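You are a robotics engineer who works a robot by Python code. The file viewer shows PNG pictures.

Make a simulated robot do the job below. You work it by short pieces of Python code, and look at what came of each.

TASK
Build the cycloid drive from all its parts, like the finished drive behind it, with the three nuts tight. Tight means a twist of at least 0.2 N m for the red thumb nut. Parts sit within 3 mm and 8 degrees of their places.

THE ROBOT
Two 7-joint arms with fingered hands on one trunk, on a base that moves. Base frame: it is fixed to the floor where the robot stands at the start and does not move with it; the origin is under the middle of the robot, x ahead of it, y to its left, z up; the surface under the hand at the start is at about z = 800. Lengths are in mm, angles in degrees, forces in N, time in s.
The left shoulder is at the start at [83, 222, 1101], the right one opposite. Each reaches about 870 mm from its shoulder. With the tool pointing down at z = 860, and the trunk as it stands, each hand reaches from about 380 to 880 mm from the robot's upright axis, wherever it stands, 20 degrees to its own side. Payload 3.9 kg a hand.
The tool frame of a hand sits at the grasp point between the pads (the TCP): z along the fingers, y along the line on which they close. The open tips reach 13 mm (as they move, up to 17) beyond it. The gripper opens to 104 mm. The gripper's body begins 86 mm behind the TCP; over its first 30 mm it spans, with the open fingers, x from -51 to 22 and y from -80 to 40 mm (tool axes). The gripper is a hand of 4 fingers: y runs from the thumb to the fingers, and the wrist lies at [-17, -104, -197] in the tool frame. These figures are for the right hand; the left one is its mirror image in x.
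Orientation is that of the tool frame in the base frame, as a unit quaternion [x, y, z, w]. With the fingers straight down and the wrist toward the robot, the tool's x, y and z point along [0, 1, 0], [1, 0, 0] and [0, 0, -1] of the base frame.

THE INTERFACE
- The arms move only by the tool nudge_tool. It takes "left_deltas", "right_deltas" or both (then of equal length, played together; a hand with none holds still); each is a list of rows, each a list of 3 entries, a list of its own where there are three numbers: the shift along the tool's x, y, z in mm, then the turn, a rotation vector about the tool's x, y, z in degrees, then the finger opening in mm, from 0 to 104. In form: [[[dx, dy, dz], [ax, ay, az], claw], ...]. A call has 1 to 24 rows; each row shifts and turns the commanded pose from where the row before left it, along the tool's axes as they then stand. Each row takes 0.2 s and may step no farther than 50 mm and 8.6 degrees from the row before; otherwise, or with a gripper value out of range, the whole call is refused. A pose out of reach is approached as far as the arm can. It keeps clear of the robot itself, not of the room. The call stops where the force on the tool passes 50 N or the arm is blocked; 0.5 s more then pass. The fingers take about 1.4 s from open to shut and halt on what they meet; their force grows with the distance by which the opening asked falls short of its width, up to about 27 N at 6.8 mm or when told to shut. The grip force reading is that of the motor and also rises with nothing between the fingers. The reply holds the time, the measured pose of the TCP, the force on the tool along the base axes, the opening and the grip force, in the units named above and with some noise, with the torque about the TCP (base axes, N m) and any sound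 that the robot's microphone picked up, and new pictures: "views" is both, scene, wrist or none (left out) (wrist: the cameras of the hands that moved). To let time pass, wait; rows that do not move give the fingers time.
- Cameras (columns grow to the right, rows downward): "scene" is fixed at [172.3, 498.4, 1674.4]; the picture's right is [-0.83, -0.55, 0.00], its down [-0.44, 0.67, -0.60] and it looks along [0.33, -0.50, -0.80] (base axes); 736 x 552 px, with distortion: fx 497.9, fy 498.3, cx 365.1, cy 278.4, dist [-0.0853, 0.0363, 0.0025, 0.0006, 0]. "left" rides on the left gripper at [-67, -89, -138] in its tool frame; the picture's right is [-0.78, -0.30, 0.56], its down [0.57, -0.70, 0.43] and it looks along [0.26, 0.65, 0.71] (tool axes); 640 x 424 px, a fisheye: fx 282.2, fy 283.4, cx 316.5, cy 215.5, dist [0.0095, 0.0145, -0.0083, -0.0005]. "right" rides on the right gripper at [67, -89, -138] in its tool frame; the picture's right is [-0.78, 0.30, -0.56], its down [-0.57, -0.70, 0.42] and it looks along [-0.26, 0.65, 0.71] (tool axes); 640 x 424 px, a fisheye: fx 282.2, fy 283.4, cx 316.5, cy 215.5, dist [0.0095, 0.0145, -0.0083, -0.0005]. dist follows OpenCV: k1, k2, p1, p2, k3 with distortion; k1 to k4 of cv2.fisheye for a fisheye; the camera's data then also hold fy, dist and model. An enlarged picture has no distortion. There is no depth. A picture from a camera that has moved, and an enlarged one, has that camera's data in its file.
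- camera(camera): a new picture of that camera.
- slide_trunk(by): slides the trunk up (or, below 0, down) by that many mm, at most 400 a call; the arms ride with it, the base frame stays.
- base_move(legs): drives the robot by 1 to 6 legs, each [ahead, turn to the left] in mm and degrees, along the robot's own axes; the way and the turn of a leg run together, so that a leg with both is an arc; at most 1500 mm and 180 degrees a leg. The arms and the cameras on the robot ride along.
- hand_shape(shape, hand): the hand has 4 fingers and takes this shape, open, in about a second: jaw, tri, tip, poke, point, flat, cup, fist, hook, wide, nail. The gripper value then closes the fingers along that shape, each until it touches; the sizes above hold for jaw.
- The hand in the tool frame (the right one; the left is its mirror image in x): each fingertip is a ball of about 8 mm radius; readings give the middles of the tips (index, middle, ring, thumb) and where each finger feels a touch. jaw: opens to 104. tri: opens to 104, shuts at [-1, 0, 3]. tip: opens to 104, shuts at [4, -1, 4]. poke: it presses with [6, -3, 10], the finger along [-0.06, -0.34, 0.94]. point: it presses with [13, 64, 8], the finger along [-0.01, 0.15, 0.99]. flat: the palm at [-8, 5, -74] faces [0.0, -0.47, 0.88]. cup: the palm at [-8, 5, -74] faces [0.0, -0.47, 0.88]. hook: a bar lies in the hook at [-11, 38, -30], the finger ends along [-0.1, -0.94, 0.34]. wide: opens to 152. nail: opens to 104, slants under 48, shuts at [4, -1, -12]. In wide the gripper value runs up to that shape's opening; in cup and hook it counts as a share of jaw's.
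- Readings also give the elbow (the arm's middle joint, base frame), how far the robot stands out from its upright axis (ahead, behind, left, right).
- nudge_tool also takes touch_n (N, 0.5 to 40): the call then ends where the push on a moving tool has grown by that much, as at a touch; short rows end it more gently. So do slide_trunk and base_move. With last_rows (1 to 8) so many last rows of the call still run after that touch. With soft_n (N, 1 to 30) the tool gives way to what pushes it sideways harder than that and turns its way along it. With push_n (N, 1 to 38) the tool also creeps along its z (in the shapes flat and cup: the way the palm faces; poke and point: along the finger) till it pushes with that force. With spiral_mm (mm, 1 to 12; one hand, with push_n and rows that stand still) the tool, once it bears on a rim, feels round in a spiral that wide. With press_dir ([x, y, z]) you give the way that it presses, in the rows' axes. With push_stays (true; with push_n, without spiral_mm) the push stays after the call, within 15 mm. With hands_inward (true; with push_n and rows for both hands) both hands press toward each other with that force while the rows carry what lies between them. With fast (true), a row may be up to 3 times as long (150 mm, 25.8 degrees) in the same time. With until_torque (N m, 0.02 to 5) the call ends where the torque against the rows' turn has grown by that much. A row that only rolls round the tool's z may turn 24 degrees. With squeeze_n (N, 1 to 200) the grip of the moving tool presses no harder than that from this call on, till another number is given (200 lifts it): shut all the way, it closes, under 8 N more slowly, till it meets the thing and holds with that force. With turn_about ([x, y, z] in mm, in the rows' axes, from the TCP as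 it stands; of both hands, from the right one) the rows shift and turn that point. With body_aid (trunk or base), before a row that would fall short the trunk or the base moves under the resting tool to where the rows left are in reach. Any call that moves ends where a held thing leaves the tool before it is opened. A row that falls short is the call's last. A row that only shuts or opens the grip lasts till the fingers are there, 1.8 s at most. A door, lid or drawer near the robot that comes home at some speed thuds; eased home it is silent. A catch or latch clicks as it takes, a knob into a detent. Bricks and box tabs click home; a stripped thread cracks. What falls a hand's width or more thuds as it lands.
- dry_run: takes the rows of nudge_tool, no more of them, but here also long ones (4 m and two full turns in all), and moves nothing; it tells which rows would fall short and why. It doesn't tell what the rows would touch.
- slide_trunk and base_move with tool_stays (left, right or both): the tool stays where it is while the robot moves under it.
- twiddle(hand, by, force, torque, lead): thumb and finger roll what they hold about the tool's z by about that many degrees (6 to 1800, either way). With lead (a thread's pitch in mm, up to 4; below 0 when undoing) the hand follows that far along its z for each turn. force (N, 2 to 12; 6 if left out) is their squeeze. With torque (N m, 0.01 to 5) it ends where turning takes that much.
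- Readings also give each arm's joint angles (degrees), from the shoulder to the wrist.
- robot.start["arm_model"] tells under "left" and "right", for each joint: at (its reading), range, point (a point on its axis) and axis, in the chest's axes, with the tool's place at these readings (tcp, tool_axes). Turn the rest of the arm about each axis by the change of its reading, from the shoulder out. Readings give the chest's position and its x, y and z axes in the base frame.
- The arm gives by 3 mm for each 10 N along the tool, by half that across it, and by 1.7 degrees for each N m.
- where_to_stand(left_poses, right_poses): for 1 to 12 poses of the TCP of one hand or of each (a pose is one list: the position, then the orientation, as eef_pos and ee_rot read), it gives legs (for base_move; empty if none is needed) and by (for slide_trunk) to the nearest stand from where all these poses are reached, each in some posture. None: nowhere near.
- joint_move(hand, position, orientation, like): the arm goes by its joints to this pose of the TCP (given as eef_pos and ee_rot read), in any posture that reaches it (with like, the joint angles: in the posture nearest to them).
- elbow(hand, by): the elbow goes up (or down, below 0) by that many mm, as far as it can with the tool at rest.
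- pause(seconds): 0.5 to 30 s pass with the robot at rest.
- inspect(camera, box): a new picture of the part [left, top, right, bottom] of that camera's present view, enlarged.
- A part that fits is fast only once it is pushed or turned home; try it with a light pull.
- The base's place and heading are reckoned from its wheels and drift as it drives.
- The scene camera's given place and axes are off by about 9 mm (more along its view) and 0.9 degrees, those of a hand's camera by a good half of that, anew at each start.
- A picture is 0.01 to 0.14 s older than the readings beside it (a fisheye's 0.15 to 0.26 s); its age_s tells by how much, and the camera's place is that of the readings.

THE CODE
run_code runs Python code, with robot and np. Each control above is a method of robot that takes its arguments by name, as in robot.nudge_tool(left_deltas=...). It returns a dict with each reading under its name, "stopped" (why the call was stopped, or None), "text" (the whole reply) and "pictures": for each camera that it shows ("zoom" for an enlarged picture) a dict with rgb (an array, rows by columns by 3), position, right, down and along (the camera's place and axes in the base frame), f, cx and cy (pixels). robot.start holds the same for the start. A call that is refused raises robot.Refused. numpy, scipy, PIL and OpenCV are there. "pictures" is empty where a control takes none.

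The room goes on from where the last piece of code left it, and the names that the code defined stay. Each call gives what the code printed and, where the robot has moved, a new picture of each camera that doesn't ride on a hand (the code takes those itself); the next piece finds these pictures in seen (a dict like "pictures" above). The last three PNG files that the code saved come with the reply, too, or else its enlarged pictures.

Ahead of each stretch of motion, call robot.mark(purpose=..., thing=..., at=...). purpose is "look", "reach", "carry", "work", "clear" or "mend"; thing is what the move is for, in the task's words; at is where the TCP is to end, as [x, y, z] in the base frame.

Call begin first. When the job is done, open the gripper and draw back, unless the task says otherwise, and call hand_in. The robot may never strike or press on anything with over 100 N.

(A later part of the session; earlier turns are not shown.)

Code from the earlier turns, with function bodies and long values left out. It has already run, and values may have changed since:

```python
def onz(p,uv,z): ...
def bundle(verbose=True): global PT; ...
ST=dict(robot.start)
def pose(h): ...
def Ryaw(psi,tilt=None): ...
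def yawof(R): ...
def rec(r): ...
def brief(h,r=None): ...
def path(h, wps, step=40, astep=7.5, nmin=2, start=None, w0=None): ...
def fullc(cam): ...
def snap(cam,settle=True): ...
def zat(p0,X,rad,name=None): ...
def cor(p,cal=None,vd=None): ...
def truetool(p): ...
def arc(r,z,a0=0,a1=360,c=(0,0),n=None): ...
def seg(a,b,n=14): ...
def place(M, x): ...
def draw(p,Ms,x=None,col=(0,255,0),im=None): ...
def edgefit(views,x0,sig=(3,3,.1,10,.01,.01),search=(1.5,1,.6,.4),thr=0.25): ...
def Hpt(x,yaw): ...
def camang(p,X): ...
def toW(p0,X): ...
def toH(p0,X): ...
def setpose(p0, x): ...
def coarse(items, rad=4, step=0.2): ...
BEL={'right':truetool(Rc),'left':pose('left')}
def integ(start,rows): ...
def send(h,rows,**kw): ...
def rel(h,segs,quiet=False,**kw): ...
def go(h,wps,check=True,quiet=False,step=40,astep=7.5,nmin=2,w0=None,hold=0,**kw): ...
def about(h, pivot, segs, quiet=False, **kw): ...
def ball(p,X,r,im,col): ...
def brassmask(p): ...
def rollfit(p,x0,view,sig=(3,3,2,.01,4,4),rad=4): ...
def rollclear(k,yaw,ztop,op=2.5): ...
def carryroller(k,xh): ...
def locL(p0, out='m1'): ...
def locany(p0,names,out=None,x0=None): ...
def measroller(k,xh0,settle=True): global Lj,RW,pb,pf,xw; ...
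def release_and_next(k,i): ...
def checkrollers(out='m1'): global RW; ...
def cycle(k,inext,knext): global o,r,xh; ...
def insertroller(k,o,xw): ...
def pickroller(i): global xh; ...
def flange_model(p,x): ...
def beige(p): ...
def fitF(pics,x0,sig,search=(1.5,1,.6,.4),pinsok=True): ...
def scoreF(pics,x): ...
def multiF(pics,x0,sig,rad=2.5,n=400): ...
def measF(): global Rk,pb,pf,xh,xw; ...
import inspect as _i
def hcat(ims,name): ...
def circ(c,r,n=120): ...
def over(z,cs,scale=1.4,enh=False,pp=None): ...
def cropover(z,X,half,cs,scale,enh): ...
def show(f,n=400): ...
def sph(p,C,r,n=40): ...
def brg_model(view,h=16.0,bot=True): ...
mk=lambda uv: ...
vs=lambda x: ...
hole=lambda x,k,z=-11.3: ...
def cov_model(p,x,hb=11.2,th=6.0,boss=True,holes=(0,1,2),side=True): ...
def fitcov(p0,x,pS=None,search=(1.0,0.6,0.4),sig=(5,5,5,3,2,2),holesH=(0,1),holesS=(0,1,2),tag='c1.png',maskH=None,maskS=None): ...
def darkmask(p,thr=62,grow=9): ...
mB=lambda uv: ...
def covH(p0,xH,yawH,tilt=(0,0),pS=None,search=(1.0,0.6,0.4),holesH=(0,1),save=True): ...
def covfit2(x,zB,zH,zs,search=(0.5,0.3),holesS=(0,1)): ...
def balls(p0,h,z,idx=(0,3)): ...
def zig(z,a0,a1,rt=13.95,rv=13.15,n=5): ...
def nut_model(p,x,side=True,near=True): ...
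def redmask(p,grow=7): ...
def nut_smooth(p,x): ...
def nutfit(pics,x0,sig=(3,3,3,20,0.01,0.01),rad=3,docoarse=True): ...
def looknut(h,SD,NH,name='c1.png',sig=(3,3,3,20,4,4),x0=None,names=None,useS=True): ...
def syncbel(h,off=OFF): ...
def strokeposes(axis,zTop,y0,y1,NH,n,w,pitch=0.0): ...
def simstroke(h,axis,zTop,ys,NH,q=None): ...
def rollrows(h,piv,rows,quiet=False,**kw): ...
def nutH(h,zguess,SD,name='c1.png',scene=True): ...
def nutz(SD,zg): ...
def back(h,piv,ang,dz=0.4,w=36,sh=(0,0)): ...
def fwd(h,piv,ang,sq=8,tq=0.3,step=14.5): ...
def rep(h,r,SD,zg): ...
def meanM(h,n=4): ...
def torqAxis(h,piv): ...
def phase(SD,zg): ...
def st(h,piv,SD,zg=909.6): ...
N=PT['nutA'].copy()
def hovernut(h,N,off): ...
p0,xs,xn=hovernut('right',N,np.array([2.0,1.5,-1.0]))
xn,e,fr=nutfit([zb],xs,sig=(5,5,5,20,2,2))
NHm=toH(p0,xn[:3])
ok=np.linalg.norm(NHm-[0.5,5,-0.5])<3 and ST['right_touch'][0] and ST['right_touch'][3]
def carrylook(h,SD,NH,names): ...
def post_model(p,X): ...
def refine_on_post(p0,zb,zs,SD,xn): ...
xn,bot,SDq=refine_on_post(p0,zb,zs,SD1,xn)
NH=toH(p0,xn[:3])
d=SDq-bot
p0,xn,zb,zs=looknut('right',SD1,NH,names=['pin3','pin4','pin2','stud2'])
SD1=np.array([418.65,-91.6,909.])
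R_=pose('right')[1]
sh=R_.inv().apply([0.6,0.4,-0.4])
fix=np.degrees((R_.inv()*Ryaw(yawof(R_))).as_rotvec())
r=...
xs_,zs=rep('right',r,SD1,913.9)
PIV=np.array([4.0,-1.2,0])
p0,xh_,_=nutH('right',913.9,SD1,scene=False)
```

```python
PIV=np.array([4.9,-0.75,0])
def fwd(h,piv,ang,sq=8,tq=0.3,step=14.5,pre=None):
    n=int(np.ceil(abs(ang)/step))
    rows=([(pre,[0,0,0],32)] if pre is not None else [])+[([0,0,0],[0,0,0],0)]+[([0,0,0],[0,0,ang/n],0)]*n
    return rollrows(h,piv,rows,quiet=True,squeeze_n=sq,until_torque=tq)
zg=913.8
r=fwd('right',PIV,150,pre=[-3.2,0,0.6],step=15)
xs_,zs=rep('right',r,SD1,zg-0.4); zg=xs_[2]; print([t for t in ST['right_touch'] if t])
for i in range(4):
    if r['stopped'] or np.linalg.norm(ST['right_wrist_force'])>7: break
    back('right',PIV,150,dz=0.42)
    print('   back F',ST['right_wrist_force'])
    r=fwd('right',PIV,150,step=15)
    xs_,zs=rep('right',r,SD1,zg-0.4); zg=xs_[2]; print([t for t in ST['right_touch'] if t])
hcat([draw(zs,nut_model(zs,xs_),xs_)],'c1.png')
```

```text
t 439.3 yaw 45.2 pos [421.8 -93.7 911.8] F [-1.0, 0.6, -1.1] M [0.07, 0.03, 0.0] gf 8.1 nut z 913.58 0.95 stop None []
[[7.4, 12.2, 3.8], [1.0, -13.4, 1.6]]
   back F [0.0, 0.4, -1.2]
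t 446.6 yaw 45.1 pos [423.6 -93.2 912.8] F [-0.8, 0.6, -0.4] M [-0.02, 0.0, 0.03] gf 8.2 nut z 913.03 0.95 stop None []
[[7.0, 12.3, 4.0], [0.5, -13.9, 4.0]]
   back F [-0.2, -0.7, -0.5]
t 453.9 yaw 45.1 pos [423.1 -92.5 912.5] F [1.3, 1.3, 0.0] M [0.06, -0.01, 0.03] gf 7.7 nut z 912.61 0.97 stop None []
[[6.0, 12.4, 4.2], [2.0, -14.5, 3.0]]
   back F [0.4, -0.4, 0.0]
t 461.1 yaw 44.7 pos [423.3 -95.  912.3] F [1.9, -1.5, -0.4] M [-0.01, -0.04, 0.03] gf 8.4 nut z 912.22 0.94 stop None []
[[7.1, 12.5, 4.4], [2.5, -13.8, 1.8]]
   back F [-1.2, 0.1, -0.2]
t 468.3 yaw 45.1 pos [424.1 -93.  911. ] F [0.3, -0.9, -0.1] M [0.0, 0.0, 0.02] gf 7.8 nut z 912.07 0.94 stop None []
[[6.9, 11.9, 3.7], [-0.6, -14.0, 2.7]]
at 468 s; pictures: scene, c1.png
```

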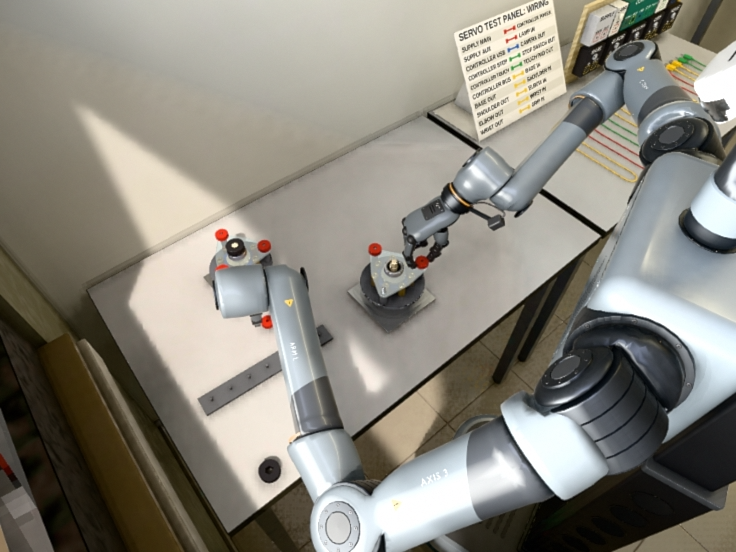

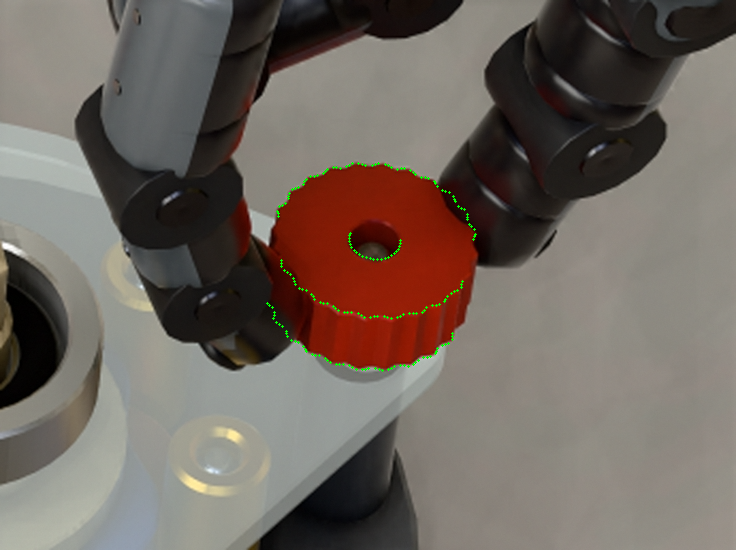

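```python
print(ST['right_elbow'],ST['right_joint angles'])
for i in range(4):
    if r['stopped'] or np.linalg.norm(ST['right_wrist_force'])>7: break
    if ST['right_elbow'][2]>1330: print('elbow high'); break
    back('right',PIV,150,dz=0.42)
    print('   back F',ST['right_wrist_force'],ST['right_elbow'],ST['right_joint angles'])
    r=fwd('right',PIV,150,step=15)
    xs_,zs=rep('right',r,SD1,zg-0.4); zg=xs_[2]; print([t for t in ST['right_touch'] if t],ST['right_elbow'],ST['right_joint angles'])
hcat([draw(zs,nut_model(zs,xs_),xs_)],'c1.png')
```

```text
[207.9, -483.9, 1207.4] [49.8, 79.4, -81.4, 140.7, 32.3, -40.8, 49.5]
   back F [0.1, 0.1, -0.3] [355.2, -339.9, 1217.7] [77.0, 44.6, -82.7, 104.2, 115.6, -96.5, -121.6]
t 475.1 yaw 45.0 pos [422.4 -93.1 910.9] F [-0.3, -0.7, 0.1] M [-0.02, 0.0, 0.01] gf 8.3 nut z 911.43 0.97 stop None []
[[6.6, 11.6, 4.0], [1.7, -13.7, 2.3]] [217.0, -483.5, 1215.2] [52.1, 79.3, -84.0, 140.2, 31.9, -40.3, 50.6]
   back F [0.7, 0.2, 0.2] [357.5, -332.2, 1236.3] [81.2, 44.6, -87.4, 104.1, 118.1, -93.2, -123.1]
t 482.7 yaw 45.2 pos [423.2 -93.9 910.8] F [1.0, -0.4, 0.5] M [0.02, 0.01, 0.03] gf 6.1 nut z 911.03 0.96 stop None []
[[7.1, 12.4, 3.9], [2.0, -14.3, 2.1]] [223.2, -479.1, 1225.0] [58.3, 80.3, -90.4, 140.4, 30.5, -38.0, 53.5]
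   back F [0.4, 0.0, -0.3] [358.8, -328.6, 1241.4] [82.4, 44.4, -88.5, 103.9, 119.3, -92.8, -123.6]
t 490.1 yaw 45.4 pos [422.5 -93.7 911. ] F [-0.5, -0.7, 0.4] M [0.03, 0.0, 0.02] gf 7.6 nut z 910.90 0.97 stop None []
[[6.4, 12.5, 4.3], [1.0, -13.1, 2.8]] [224.1, -476.1, 1226.7] [60.6, 80.4, -92.7, 140.4, 30.0, -37.5, 54.6]
   back F [-0.7, -0.1, -0.8] [358.4, -331.3, 1239.5] [81.7, 44.6, -88.1, 103.9, 118.7, -92.8, -123.5]
t 497.4 yaw 45.1 pos [423.7 -93.7 909.4] F [0.3, 1.2, 0.4] M [0.07, -0.03, -0.01] gf 7.9 nut z 910.53 0.97 stop None []
[[5.4, 11.7, 4.5], [1.6, -15.2, 3.0]] [222.0, -478.4, 1230.2] [59.9, 80.3, -91.9, 140.4, 30.4, -37.7, 54.4]
at 497 s; pictures: scene, c1.png
```

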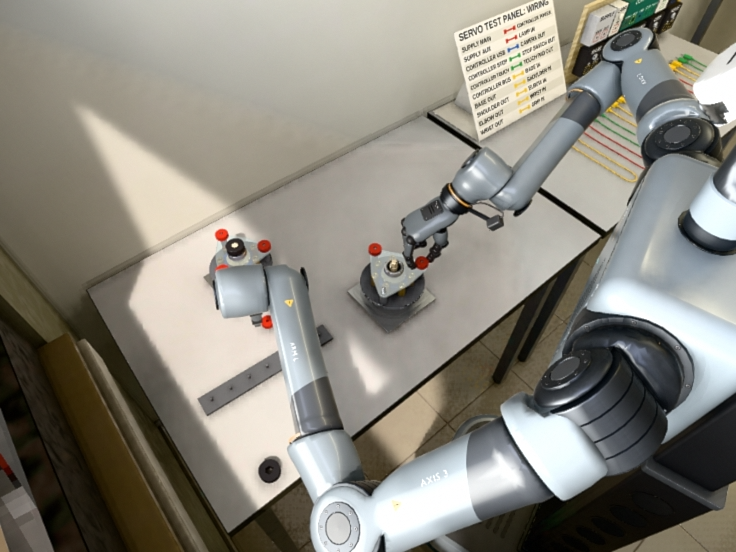

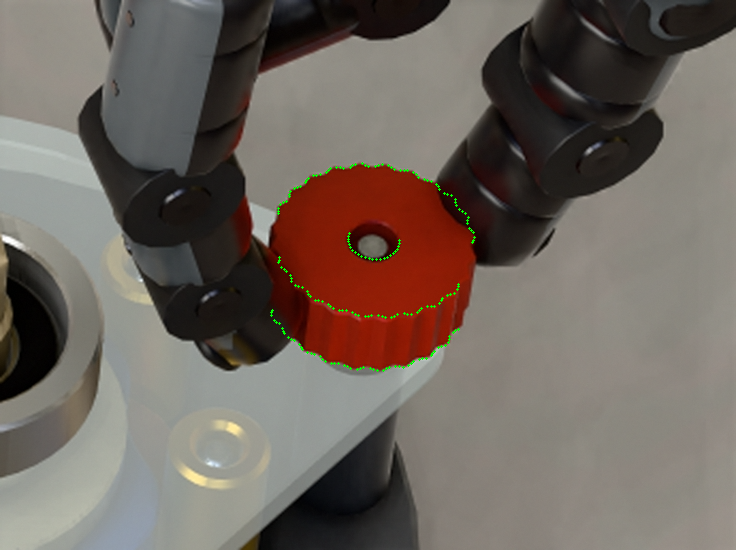

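```python
back('right',PIV,150,dz=0.3)
r=fwd('right',PIV,150,sq=14,tq=0.3,step=10)
xs_,zs=rep('right',r,SD1,zg-0.4); zg=xs_[2]; print([t for t in ST['right_touch'] if t],torqAxis('right',PIV))
a=105 if not r['stopped'] else 45
back('right',PIV,a,dz=0.0)
print(yawof(pose('right')[1]),pose('right')[0],ST['right_wrist_force'])
p0,xh_,_=nutH('right',zg,SD1,scene=False)
```

```text
t 505.8 yaw 45.3 pos [423.8 -92.5 908.8] F [0.3, 1.6, -0.1] M [0.01, -0.02, 0.05] gf 13.8 nut z 910.05 0.96 stop None []
[[7.5, 11.8, 4.7], [0.8, -14.0, 1.7]] 0.05729275266113025
150.1595307594156 [421.4 -85.7 909.8] [0.0, -1.0, -0.5]
hand [417.9  -90.88 906.99  10.31  -0.92   0.05] 0.03 0.98 H [ 1.08  4.36 -2.  ]
at 510 s; pictures: scene, nH.png, c1.png
```

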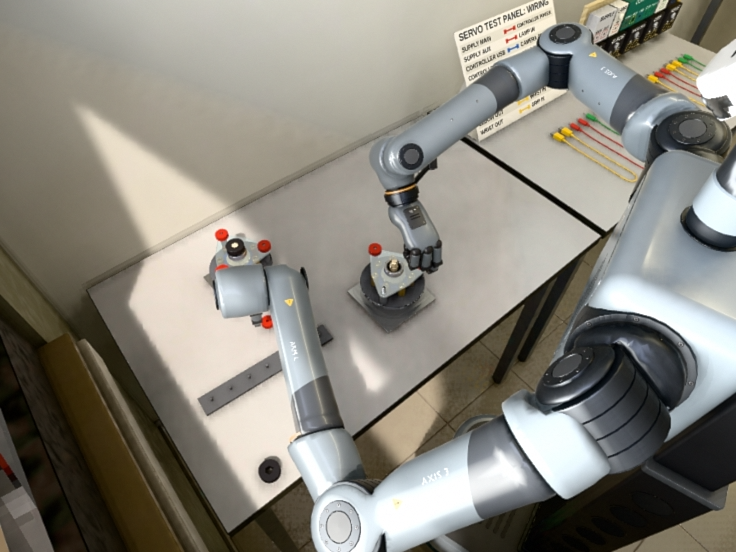

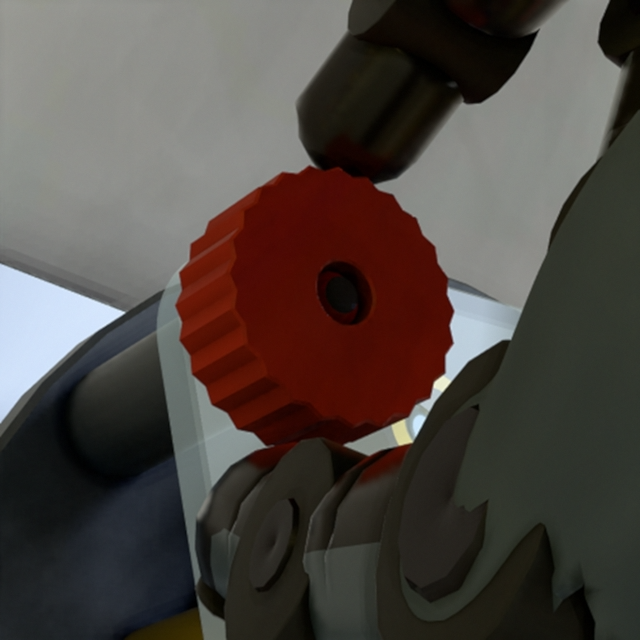

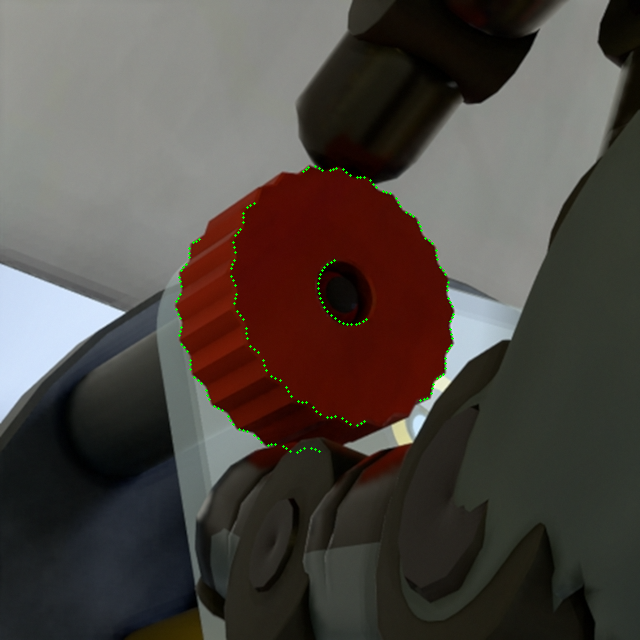

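```python
PIV2=np.array([3.3,-0.9,0])
r=fwd('right',PIV2,99,sq=24,tq=0.32,step=4.5,pre=[1.5,0.2,0.4])
print(r['stopped'])
zs=st('right',PIV2,SD1)
M,F=meanM('right',1); print(M,F)
xs_,e,fr,zs=nutz(SD1,909.7); print(xs_,fr)
hcat([zs['rgb']],'c1.png')
```

```text
stopped in row 16 (right hand): the torque grew by the amount asked; the commanded pose is now the measured one
yaw 92.9 T 0.248 F [0.1, -0.5, 0.6] gf 24.5 phase 8.7 [418.78 -91.77] 0.98 touch [[7.0, 11.8, 4.0], [0.5, -14.8, 2.3]] stopped in row 16 (right hand): the torque grew by the amount asked; the commanded pose is now the measured one
[[ 0.02  0.02  0.25]
 [-0.02  0.04  0.31]] [ 0.38 -0.38  0.74]
[418.65 -91.6  909.87   9.54   0.26  -0.75] 0.98
at 516 s; pictures: scene, c1.png
```

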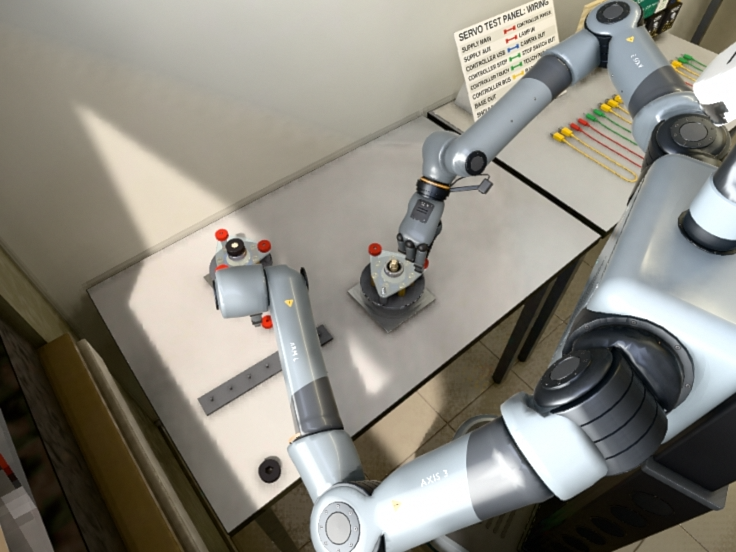

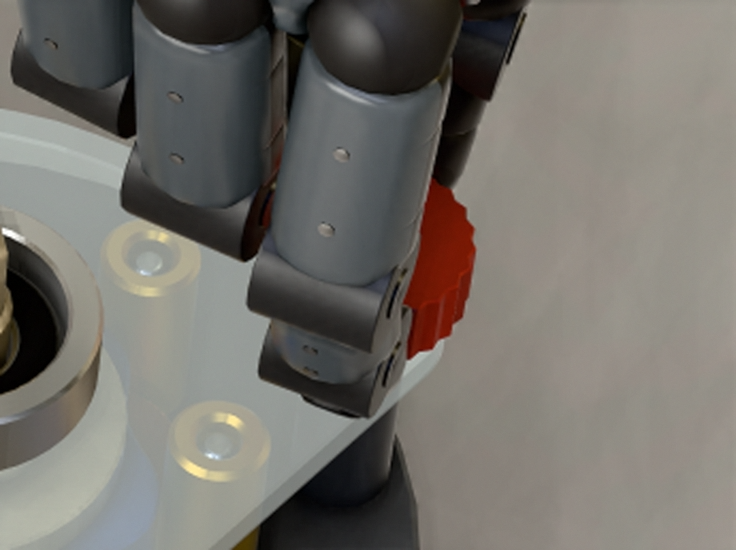

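```python
def phaseH(h,SD,zg=909.7):
    p0=snap(h,settle=False); setpose(p0,np.r_[SD[:2],zg]-Hpt(np.array([0.3,3.5 if h=='right' else -3.5,-0.5]),yawof(pose(h)[1])))
    zb=zat(p0,np.r_[SD[:2],zg-6],32,None)
    x,e,fr=nutfit([zb],np.r_[SD[:2],zg,0,0,0],sig=(4,4,1.0,20,1,1),rad=4)
    return x[3]%15,toH(p0,x[:3]),fr,zb
print(phaseH('right',SD1)[:3])
r=rollrows('right',PIV2,[([0,0,0],[0,0,2.5],0)]*2,quiet=True)
M,F=meanM('right',2); print(M,F,yawof(pose('right')[1]))
ph=phaseH('right',SD1); print(ph[:3])
hcat([ph[3]['rgb']],'c1.png')
```

```text
(np.float64(9.445515280957418), array([ 0.67,  2.03, -2.47]), 0.97)
[[-0.03 -0.01  0.4 ]
 [-0.01  0.    0.37]
 [ 0.02  0.    0.43]] [ 0.98 -0.78  0.62] 88.16398010994546
(np.float64(5.724960840023589), array([ 0.59,  2.14, -2.62]), 0.97)
at 518 s; pictures: scene, c1.png
```

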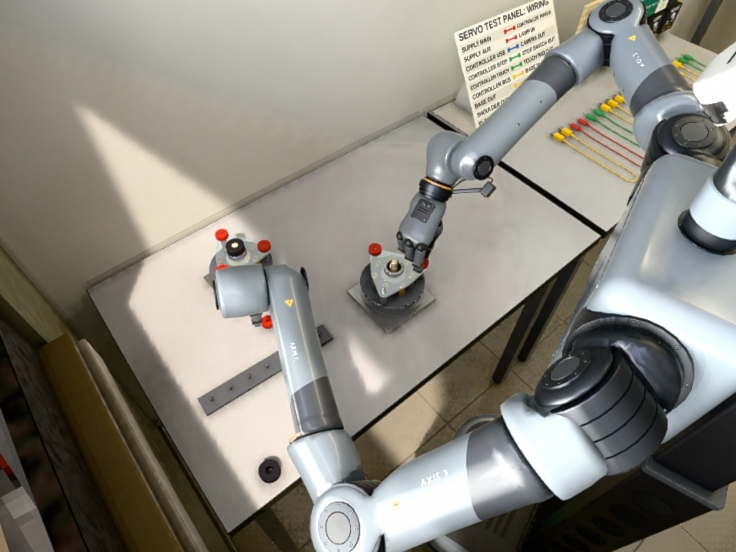

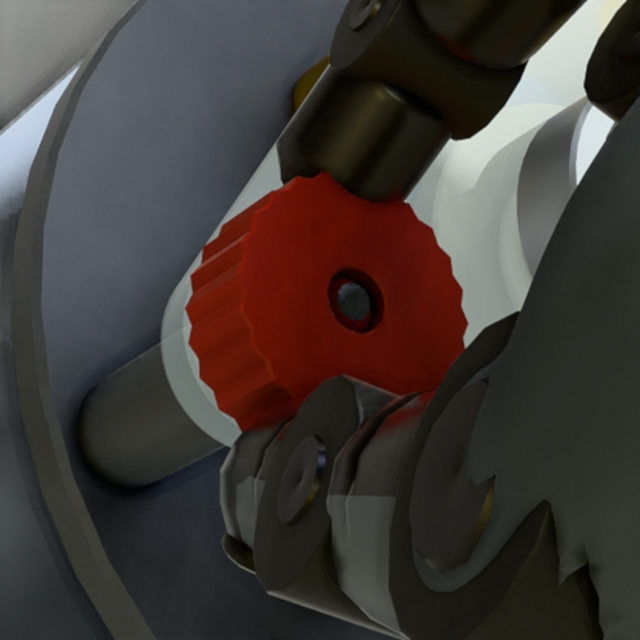

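```python
SD2=PT['stud2'].copy()
NHL=np.array([0.3,-4.5,0])
q=simstroke('left',PT['nutC'],840,[-30,-10,12],NHL)
q=simstroke('left',SD2,912,[12,12]+list(range(-8,-170,-20)),NHL,q)
q=simstroke('left',SD2,912,list(range(-148,30,20)),NHL,q)
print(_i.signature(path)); show(send,200)
```

```text
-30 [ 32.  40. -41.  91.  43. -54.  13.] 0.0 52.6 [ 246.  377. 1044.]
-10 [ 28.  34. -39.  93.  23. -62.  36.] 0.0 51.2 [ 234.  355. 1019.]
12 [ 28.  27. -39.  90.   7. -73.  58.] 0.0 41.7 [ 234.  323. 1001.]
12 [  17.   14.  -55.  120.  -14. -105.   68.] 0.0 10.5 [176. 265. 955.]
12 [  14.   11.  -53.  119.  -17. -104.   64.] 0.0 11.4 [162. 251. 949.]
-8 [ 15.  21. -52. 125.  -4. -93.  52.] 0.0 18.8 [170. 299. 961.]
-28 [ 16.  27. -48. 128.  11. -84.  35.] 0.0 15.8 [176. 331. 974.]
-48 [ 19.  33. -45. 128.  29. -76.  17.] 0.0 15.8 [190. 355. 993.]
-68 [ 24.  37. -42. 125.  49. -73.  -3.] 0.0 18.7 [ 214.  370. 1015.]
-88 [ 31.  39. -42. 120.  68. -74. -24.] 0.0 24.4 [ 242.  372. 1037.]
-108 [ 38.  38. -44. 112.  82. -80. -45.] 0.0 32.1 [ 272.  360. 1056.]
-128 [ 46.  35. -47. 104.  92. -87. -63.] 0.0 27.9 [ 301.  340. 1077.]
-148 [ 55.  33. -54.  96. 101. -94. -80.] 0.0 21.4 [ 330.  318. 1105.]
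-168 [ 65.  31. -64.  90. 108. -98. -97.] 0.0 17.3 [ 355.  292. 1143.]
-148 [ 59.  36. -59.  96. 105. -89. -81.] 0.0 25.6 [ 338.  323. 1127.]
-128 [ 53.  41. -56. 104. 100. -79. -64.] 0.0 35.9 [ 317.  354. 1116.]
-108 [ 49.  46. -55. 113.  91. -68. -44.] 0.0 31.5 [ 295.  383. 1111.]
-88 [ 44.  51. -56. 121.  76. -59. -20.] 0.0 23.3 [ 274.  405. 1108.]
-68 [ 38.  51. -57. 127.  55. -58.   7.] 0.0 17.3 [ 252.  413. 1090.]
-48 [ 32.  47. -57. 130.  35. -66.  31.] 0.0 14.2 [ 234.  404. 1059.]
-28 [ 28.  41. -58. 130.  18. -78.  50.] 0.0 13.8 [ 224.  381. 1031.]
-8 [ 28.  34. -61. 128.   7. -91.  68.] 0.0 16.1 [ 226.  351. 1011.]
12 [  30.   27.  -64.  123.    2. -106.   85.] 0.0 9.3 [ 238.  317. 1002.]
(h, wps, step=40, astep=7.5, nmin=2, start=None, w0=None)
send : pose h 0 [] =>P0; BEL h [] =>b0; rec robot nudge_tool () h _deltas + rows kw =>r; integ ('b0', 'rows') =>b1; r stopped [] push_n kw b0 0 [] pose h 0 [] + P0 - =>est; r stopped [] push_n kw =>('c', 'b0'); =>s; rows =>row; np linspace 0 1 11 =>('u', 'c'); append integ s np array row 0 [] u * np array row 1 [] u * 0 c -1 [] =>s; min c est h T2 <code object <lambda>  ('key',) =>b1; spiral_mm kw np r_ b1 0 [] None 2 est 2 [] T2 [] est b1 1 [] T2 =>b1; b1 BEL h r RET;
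at 518 s; pictures: none, as the robot has not moved
```

```python
BEL['right']=(np.r_[SD1[:2],909.7]-Hpt(np.array([0.0,2.6,-1.3]),yawof(pose('right')[1])),pose('right')[1])
robot.mark(purpose='clear',thing='red thumb nut',at=[480.,-300.,960.])
r=rel('right',[([0,0,0],0,37,1),([0,0,30],0,40,2)])
N=PT['nutC'].copy(); yawN=10
NHL=np.array([0.3,-4.5,0])
tgt=N+[0,0,26]-Hpt(NHL,yawN)
def both(wR,wL,w0R,w0L,step=40,astep=7.5,**kw):
    rR=path('right',wR,step=step,astep=astep,start=BEL['right'],w0=w0R); rL=path('left',wL,step=step,astep=astep,start=BEL['left'],w0=w0L)
    n=max(len(rR),len(rL))
    if len(rR)<n: rR=path('right',wR,step=step,astep=astep,nmin=n,start=BEL['right'],w0=w0R)
    if len(rL)<n: rL=path('left',wL,step=step,astep=astep,nmin=n,start=BEL['left'],w0=w0L)
    n=max(len(rR),len(rL))
    rR=rR+[[[0,0,0],[0,0,0],rR[-1][2]]]*(n-len(rR)); rL=rL+[[[0,0,0],[0,0,0],rL[-1][2]]]*(n-len(rL))
    d=robot.dry_run(right_deltas=rR,left_deltas=rL)
    if 'every row is in reach' not in d['text']: print('DRY',d['text']); return None
    r=rec(robot.nudge_tool(right_deltas=rR,left_deltas=rL,**kw))
    if not r['stopped']:
        BEL['right']=integ(BEL['right'],rR); BEL['left']=integ(BEL['left'],rL)
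    brief('right',r); brief('left',r)
    return r
robot.mark(purpose='reach',thing='red thumb nut',at=[float(v) for v in (N+[0,0,-0.3]).round(1)])
r=both([([445,-190,960],72,42),([480,-300,960],55,44)],[([634,163,870],-5,44),(tgt,yawN,44)],40,43)
print(BEL['left'][0],BEL['right'][0])
p0,xs,xn=hovernut('left',N,np.array([2.5,-1.5,-1.2]))
```

```text
t=519.5 right pos [422.8 -89.6 939.3] yaw 87.48 z-axis [-0.56  0.47] w 41.1 gf 0.0 F [0.9, 0.0, -0.3] M [-0.03, -0.01, 0.02] stop: None
   tips [[8.7, 26.6, 4.0], [-11.3, -3.2, -46.6], [-29.4, -6.8, -53.8], [-0.2, -28.0, 2.4]] q [85.1, 78.8, -98.2, 132.9, 105.8, -31.7, -31.0] chest 1223.9
    {"right joints allow a turn about the tool's z of": [10.0, -180.0]}
   belief [421.25 -91.68 941.  ] 88.16
t=521.3 right pos [ 478.  -299.1  958.2] yaw 54.36 z-axis [0.18 0.18] w 43.6 gf 0.1 F [1.1, 0.1, 0.0] M [-0.01, 0.01, -0.02] stop: None
   tips [[9.1, 28.5, 4.0], [-11.3, -3.2, -46.6], [-29.4, -6.8, -53.8], [-1.0, -30.0, 2.8]] q [80.7, 104.3, -98.1, 125.6, 115.5, -32.0, -34.3] chest 1223.6
    {"left joints allow a turn about the tool's z of": [120.0, -100.0], "right joints allow a turn about the tool's z of": [10.0, -170.0]}
t=521.3 left pos [641.4 151.3 839.1] yaw 9.98 z-axis [ 0.42 -0.21] w 43.1 gf 0.1 F [-0.6, 0.3, -0.6] M [0.0, 0.01, -0.04] stop: None
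   tips [[-9.3, 27.8, 4.6], [11.2, -2.7, -46.3], [29.9, -6.7, -53.6], [-0.2, -29.8, 3.3]] q [29.1, 29.7, -41.4, 90.6, 10.1, -71.0, 58.6] chest 1223.6
    {"left joints allow a turn about the tool's z of": [120.0, -100.0], "right joints allow a turn about the tool's z of": [10.0, -170.0]}
[638.64 153.39 840.81] [ 480. -300.  960.]
scene [639.68 149.23 814.81   0.71  -0.    -0.  ] 0.041 1.0
hand [638.56 153.   814.29   0.78   0.    -0.  ] 0.034 1.0 H [ -0.4   -0.14 -26.32]
tool [639.84 149.43 841.13] reading [641.3 151.5 839.2]
at 522 s; pictures: scene, nH.png, nS.png, c1.png
```

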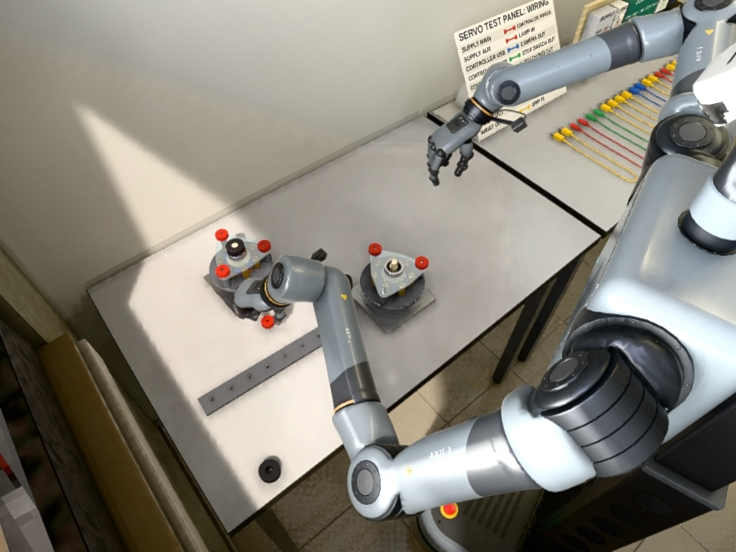

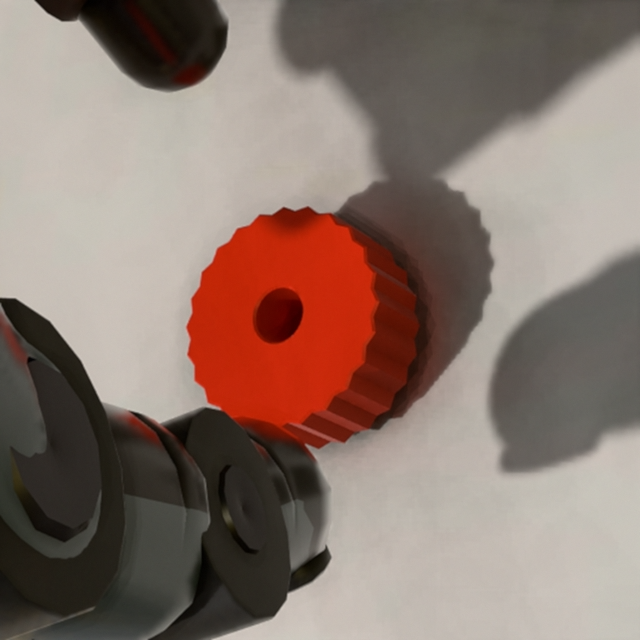

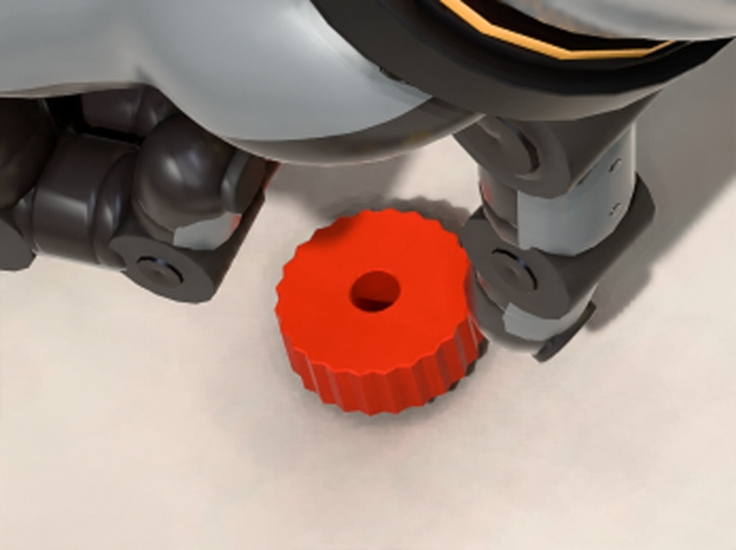

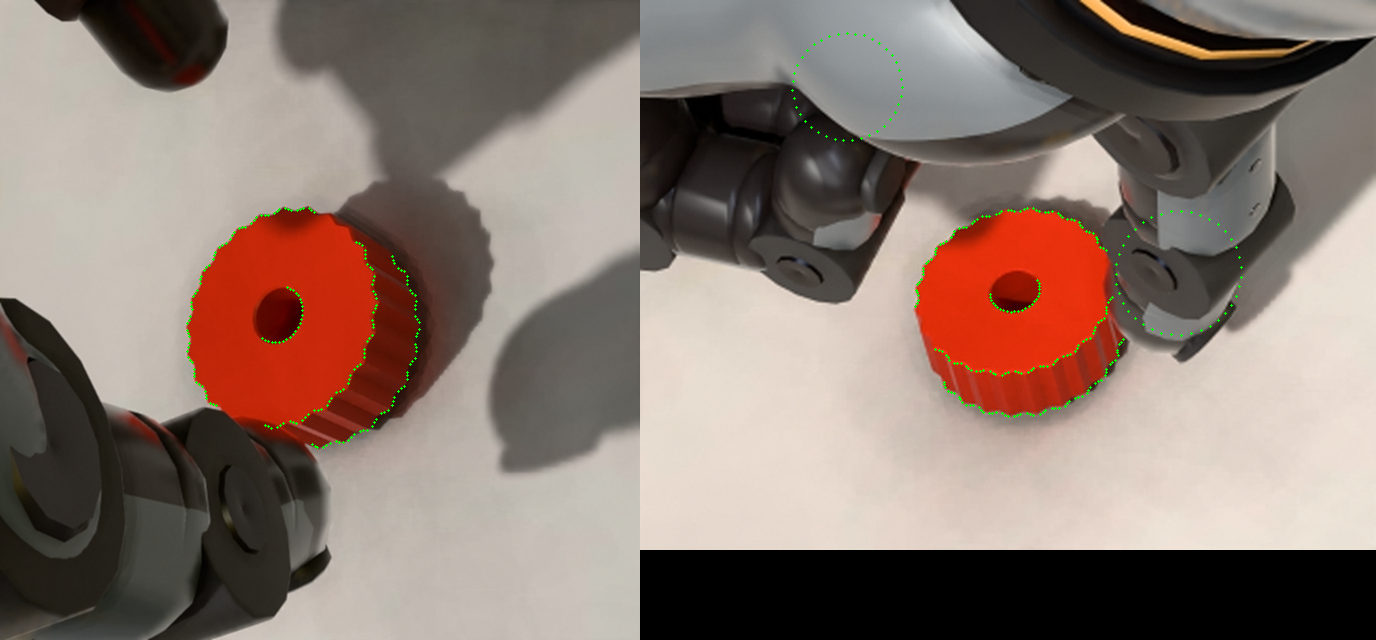

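```python
BEL['left']=(np.array([640.3,150.3,839.6]),Ryaw(10))
d=Hpt(np.array([-0.6,3.0,0]),10)
r=rel('left',[(d+[0,0,-14],0,41,2),([0,0,-11.0],0,38,2)],touch_n=3)
r=rel('left',[([0,0,0],0,0,2)],squeeze_n=6)
p0=snap('left'); setpose(p0,BEL['left'][0])
zb=zat(p0,N+[0,0,-3],32,'nH')
pS=fullc('scene'); zs=zat(pS,N+[0,0,0],32,'nS')
xs2,e,fr=nutfit([zs],xs,sig=(3,3,0.01,20,2,2)); print('scene',xs2,e,fr)
xn,e,fr=nutfit([zb],xs,sig=(5,5,5,20,2,2),rad=5); NHm=toH(p0,xn[:3]); print('hand',xn,e,fr,NHm,ST['left_touch'])
hcat([draw(zb,nut_model(zb,xn),xn),draw(zs,nut_model(zs,xs2),xs2)],'c1.png')
```

```text
t=523.3 left pos [638.8 155.5 813.7] yaw 9.91 z-axis [ 0.5  -0.12] w 38.0 gf 0.1 F [-0.7, -1.2, 0.2] M [-0.02, 0.0, -0.02] stop: None
   tips [[-9.7, 26.0, 3.7], [10.4, -4.1, -44.9], [29.9, -6.7, -53.6], [0.3, -28.1, 3.3]] q [27.7, 29.0, -42.3, 87.8, 8.5, -67.4, 59.2] chest 1223.6
    {"left joints allow a turn about the tool's z of": [120.0, -100.0]}
   belief [639.19 153.15 814.6 ] 10.00
t=525.0 left pos [638.8 155.7 813.8] yaw 9.91 z-axis [ 0.5  -0.12] w 22.9 gf 6.0 F [0.5, 0.2, -0.4] M [-0.01, -0.03, -0.01] stop: None
   tips [[-8.3, 17.6, 3.9], [11.0, -3.7, -51.9], [30.1, -6.8, -59.6], [1.4, -21.3, 2.8]] q [27.7, 29.0, -42.3, 87.9, 8.4, -67.5, 59.2] chest 1223.6
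    {'left_mean force': [-0.17, -0.07, 0.06], 'left_touch': [[-6.9, 11.6, 3.5], None, None, [-0.5, -13.8, 2.9]], 'right_mean force': [0.06, -0.19, 0.16], "left joints allow a turn about the tool's z of": [120.0, -100.0]}
   belief [639.19 153.15 814.6 ] 10.00
scene [638.91 149.53 814.81  -0.34  -0.48  -1.91] 0.03 0.97
hand [640.49 150.73 813.59  12.58   0.65  -0.62] 0.035 0.99 [ 0.85 -2.6  -1.02] [[-7.3, 11.7, 4.2], None, None, [-0.9, -13.6, 3.5]]
at 526 s; pictures: scene, nH.png, nS.png, c1.png
```

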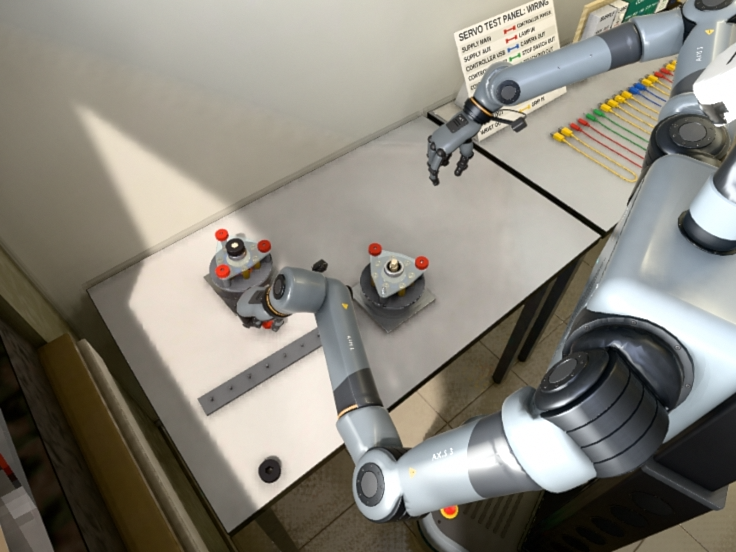

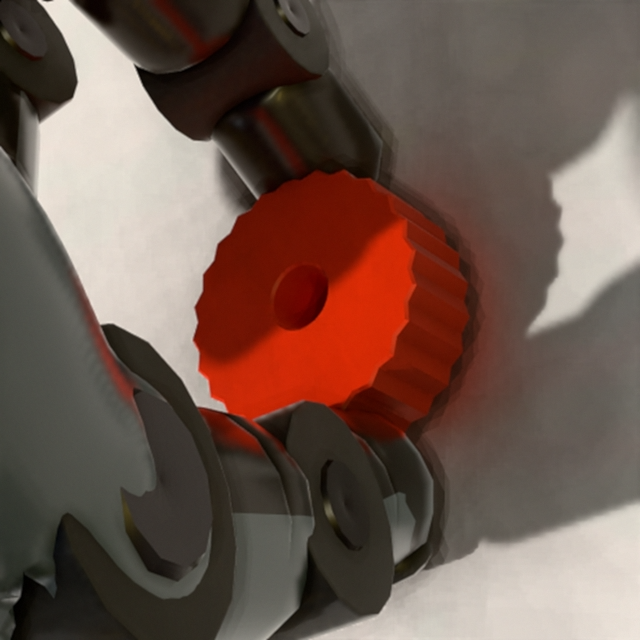

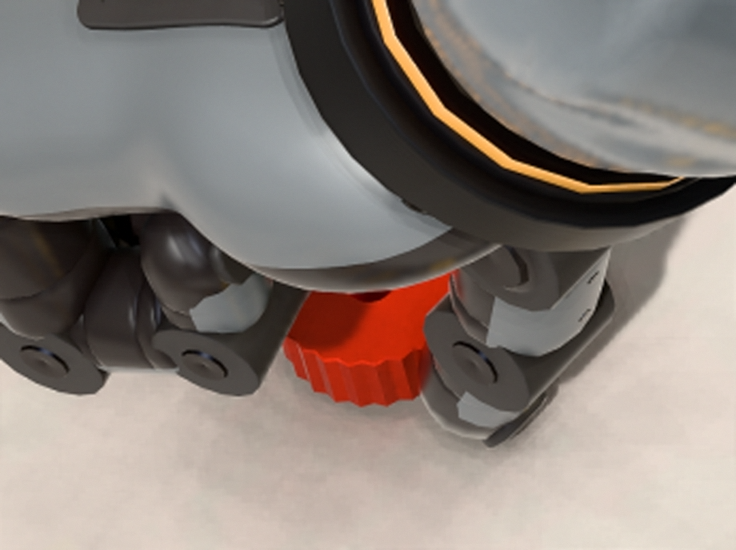

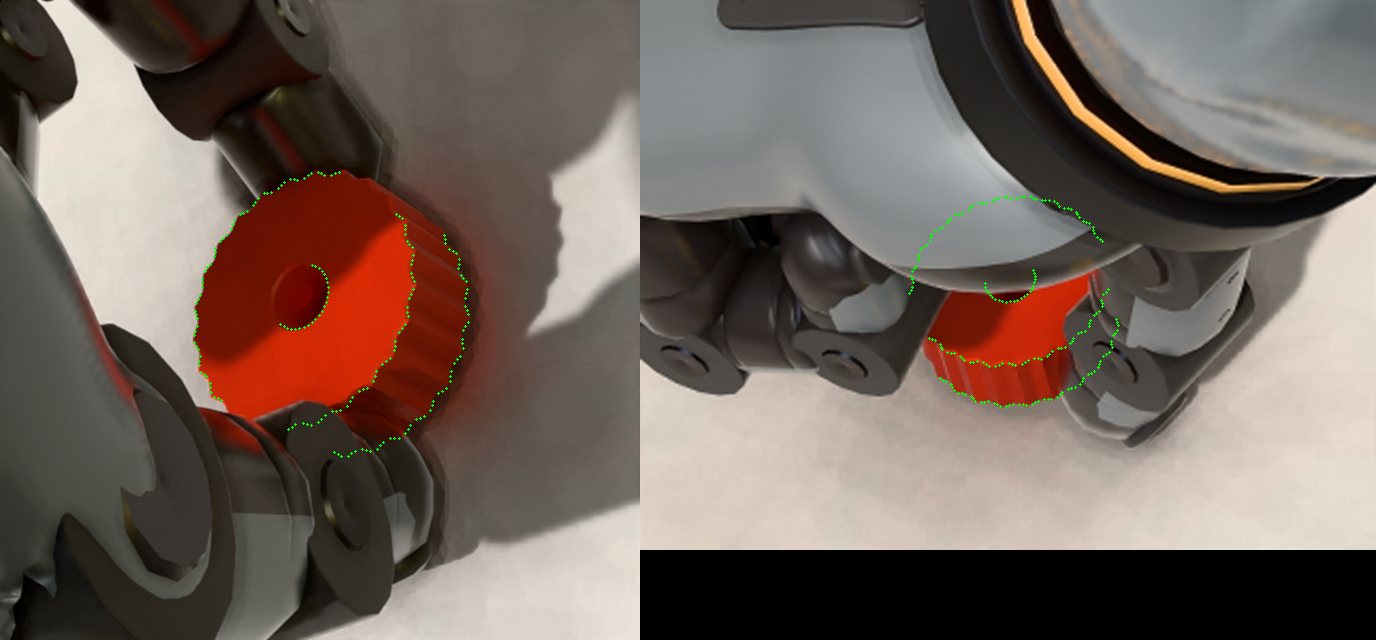

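```python
NHL=np.array([-0.2,-3.4,0.4]); yawP=-5
robot.mark(purpose='carry',thing='red thumb nut',at=[float(v) for v in (SD2+[0,3,4.5]).round(1)])
tgt=SD2+[0,0,15.2+5]-Hpt(NHL,yawP)
P0=BEL['left'][0]
r=go('left',[(P0+[-3,0,22],10,0),([570,105,900],4,0),([480,35,936],-3,0),(tgt,yawP,0)],step=30,w0=0)
p0=snap('left')
setpose(p0,(BEL['left'][0]+pose('left')[0]-[0.5,2.0,-1.2])/2)
Xn=toW(p0,NHL)[0]
zb=zat(p0,Xn+[0,0,-10],34,'nH')
pS=fullc('scene'); zs=zat(pS,Xn+[0,0,-12],32,'nS')
pR=snap('right',settle=False); setpose(pR,(BEL['right'][0]+pose('right')[0]-[1.3,1.8,-1.5])/2); zr=zat(pR,Xn+[0,0,-12],32,'nR')
xn=np.r_[Xn,0,0,0]
hcat([draw(z,post_model(z,SD2),np.r_[SD2,0,0,0],col=(255,255,0),im=draw(z,nut_model(z,xn),xn)) for z in (zb,zs,zr)],'c1.png')
```

```text
t=528.2 left pos [450.9  11.5 928.2] yaw -5.11 z-axis [ 0.15 -0.33] w 22.3 gf 5.7 F [-0.1, -0.1, -0.5] M [0.0, 0.02, 0.02] stop: None
   tips [[-8.3, 17.6, 3.9], [11.6, -2.0, -57.2], [29.9, -3.6, -64.7], [0.1, -21.0, 3.0]] q [22.9, 26.9, -55.3, 127.6, 1.9, -96.6, 61.8] chest 1224.0
    {'left_touch': [[-6.1, 12.5, 3.6], None, None, [-1.0, -14.1, 3.3]], "left joints allow a turn about the tool's z of": [260.0, -30.0]}
   belief [449.57   7.38 928.74] -5.00
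at 529 s; pictures: scene, nH.png, nS.png, nR.png
```

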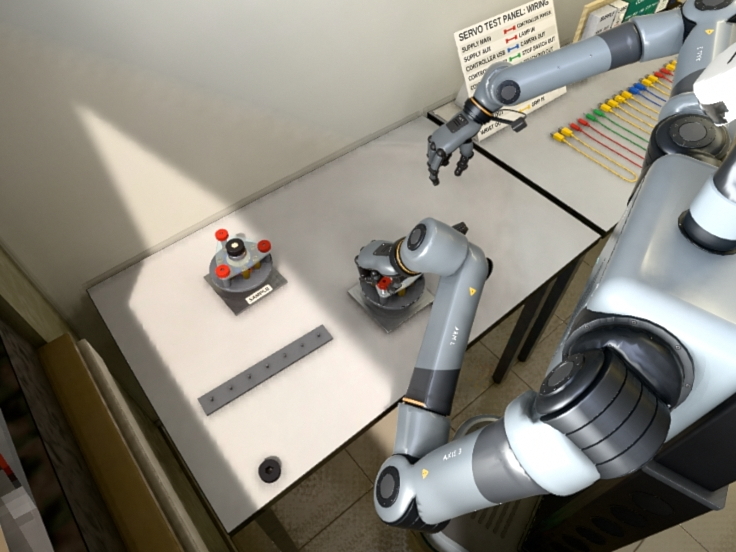

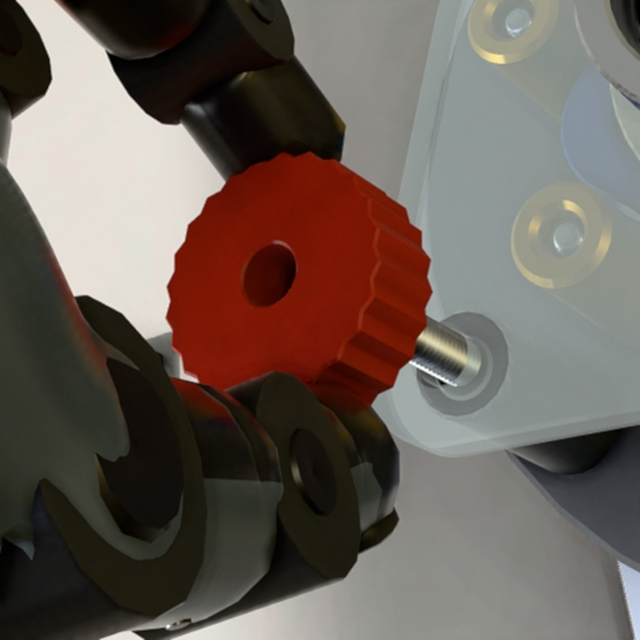

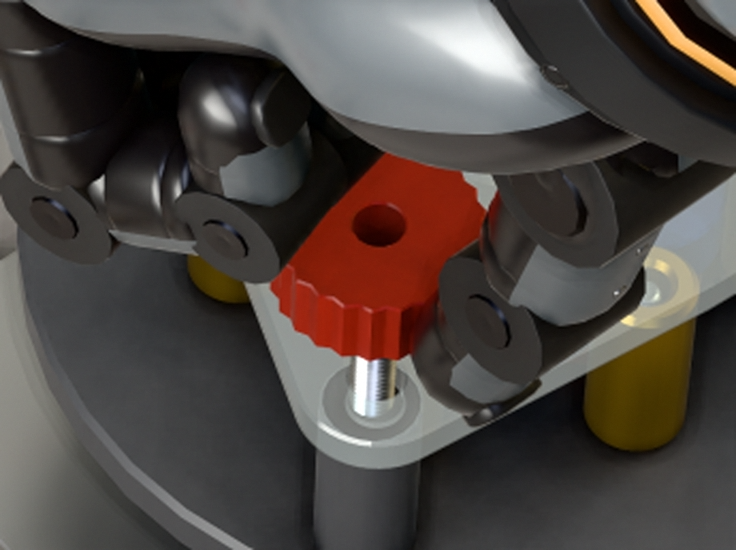

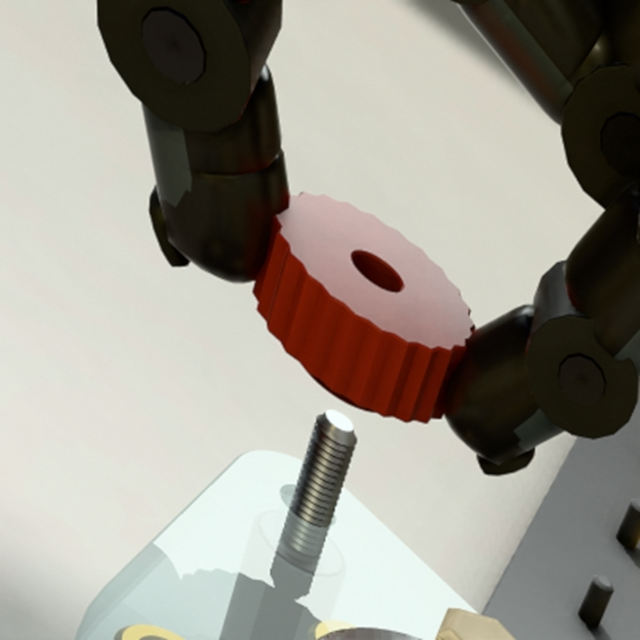

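```python
xq,e2,fr2=edgefit([(zs,post_model(zs,SD2))],np.r_[SD2,0,0,0],sig=(2,2,0.01,0.01,0.01,0.01),search=(0.6,0.4,0.3),thr=0.15)
print('scene post',xq[:3]-SD2,e2,fr2)
# left view tied to the post
d=coarse([(zb,place(np.vstack(post_model(zb,SD2)[:1]),np.r_[SD2,0,0,0]))],rad=4); print('coarse',d)
xp,e,fr=edgefit([(zb,post_model(zb,SD2))],np.r_[SD2+d,0,0,0],sig=(2,2,0.01,0.01,0.01,0.01),search=(0.7,0.5,0.3),thr=0.15); print('left post',xp[:3]-SD2,e,fr)
setpose(p0,truetool(p0)[0]+(SD2-xp[:3]))
# right view tied to the stud top
Xr=onz(cor(zr),np.array([339.,420.]),SD2[2]); Xr=np.ravel(Xr); print('right stud',Xr-SD2)
setpose(pR,truetool(pR)[0]+(SD2-Xr))
xn=np.r_[toW(p0,NHL)[0],0,0,0]
xa,e,fr=nutfit([zb,zs],xn,sig=(3,3,3,20,4,4)); print('L+S',xa,e,fr,toH(p0,xa[:3]))
Xh=np.ravel(onz(cor(zr),np.array([377.,271.]),xa[2])); print('right hole at that z',Xh)
bot=place(np.array([[0,0,-15.2]]),xa)[0]; print('to stud',SD2-bot)
hcat([draw(z,post_model(z,SD2)+[arc(2.3,0,n=20)],np.r_[SD2,0,0,0],col=(255,255,0),im=draw(z,nut_model(z,xa),xa)) for z in (zb,zs,zr)],'c1.png')
```

```text
scene post [-0.02  0.   -0.  ] 0.038 0.89
coarse [ 1.  -0.4  0. ]
left post [ 1.03 -0.33 -0.  ] 0.022 0.97
right stud [1.77 0.04 0.  ]
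L+S [448.53   5.47 929.34  12.68  -1.15   0.81] 0.047 0.95 [ 0.03 -3.46  0.36]
right hole at that z [448.62   6.21 929.34]
to stud [ 0.77 -1.16 -5.2 ]
at 529 s; pictures: none, as the robot has not moved
```

```python
BEL['left']=(truetool(p0)[0],BEL['left'][1])
NHL=toH(p0,xa[:3])
r=about('left',bot,[([0.75,-1.25,-2.5],[1.1,-0.8,0],0,2),([0,0,-14.2],[0,0,0],0,9)],touch_n=2.5)
rec(robot.pause(seconds=0.5))
def lookR(zg,name='c1.png'):
    Xn=np.r_[SD2[:2],zg]
    zr=zat(pR,Xn+[0,0,-8],32,None)
    pS=fullc('scene'); zs=zat(pS,Xn+[0,0,-8],32,None)
    xr,e,fr=nutfit([zr],np.r_[Xn,0,0,0],sig=(0.01,0.01,3,20,0.5,0.5),docoarse=False)
    if name: hcat([draw(zr,nut_model(zr,xr),xr),draw(zs,nut_model(zs,xr),xr)],name)
    return xr,fr
print(lookR(914.0),ST['left_mean force'],ST['left_touch'])
```

```text
t=531.1 left pos [451.2   8.1 911.8] yaw -5.11 z-axis [1.01 0.93] w 22.9 gf 5.8 F [0.2, 2.1, 0.3] M [-0.01, -0.01, 0.01] stop: None
   tips [[-8.3, 17.6, 3.9], [11.6, -2.0, -57.2], [29.9, -3.6, -64.7], [0.0, -19.1, 3.6]] q [22.4, 27.1, -57.6, 125.6, -0.8, -94.7, 62.6] chest 1224.0
    {'left_touch': [[-7.9, 11.6, 4.2], None, None, [-1.5, -14.7, 2.6]], "left joints allow a turn about the tool's z of": [260.0, -40.0]}
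(array([449.08,   4.  , 914.49,  13.26,  -0.17,  -0.02]), 0.99) [0.04, 1.19, 1.52] [[-8.0, 11.1, 3.6], None, None, [-0.4, -14.2, 3.3]]
at 532 s; pictures: scene, c1.png
```

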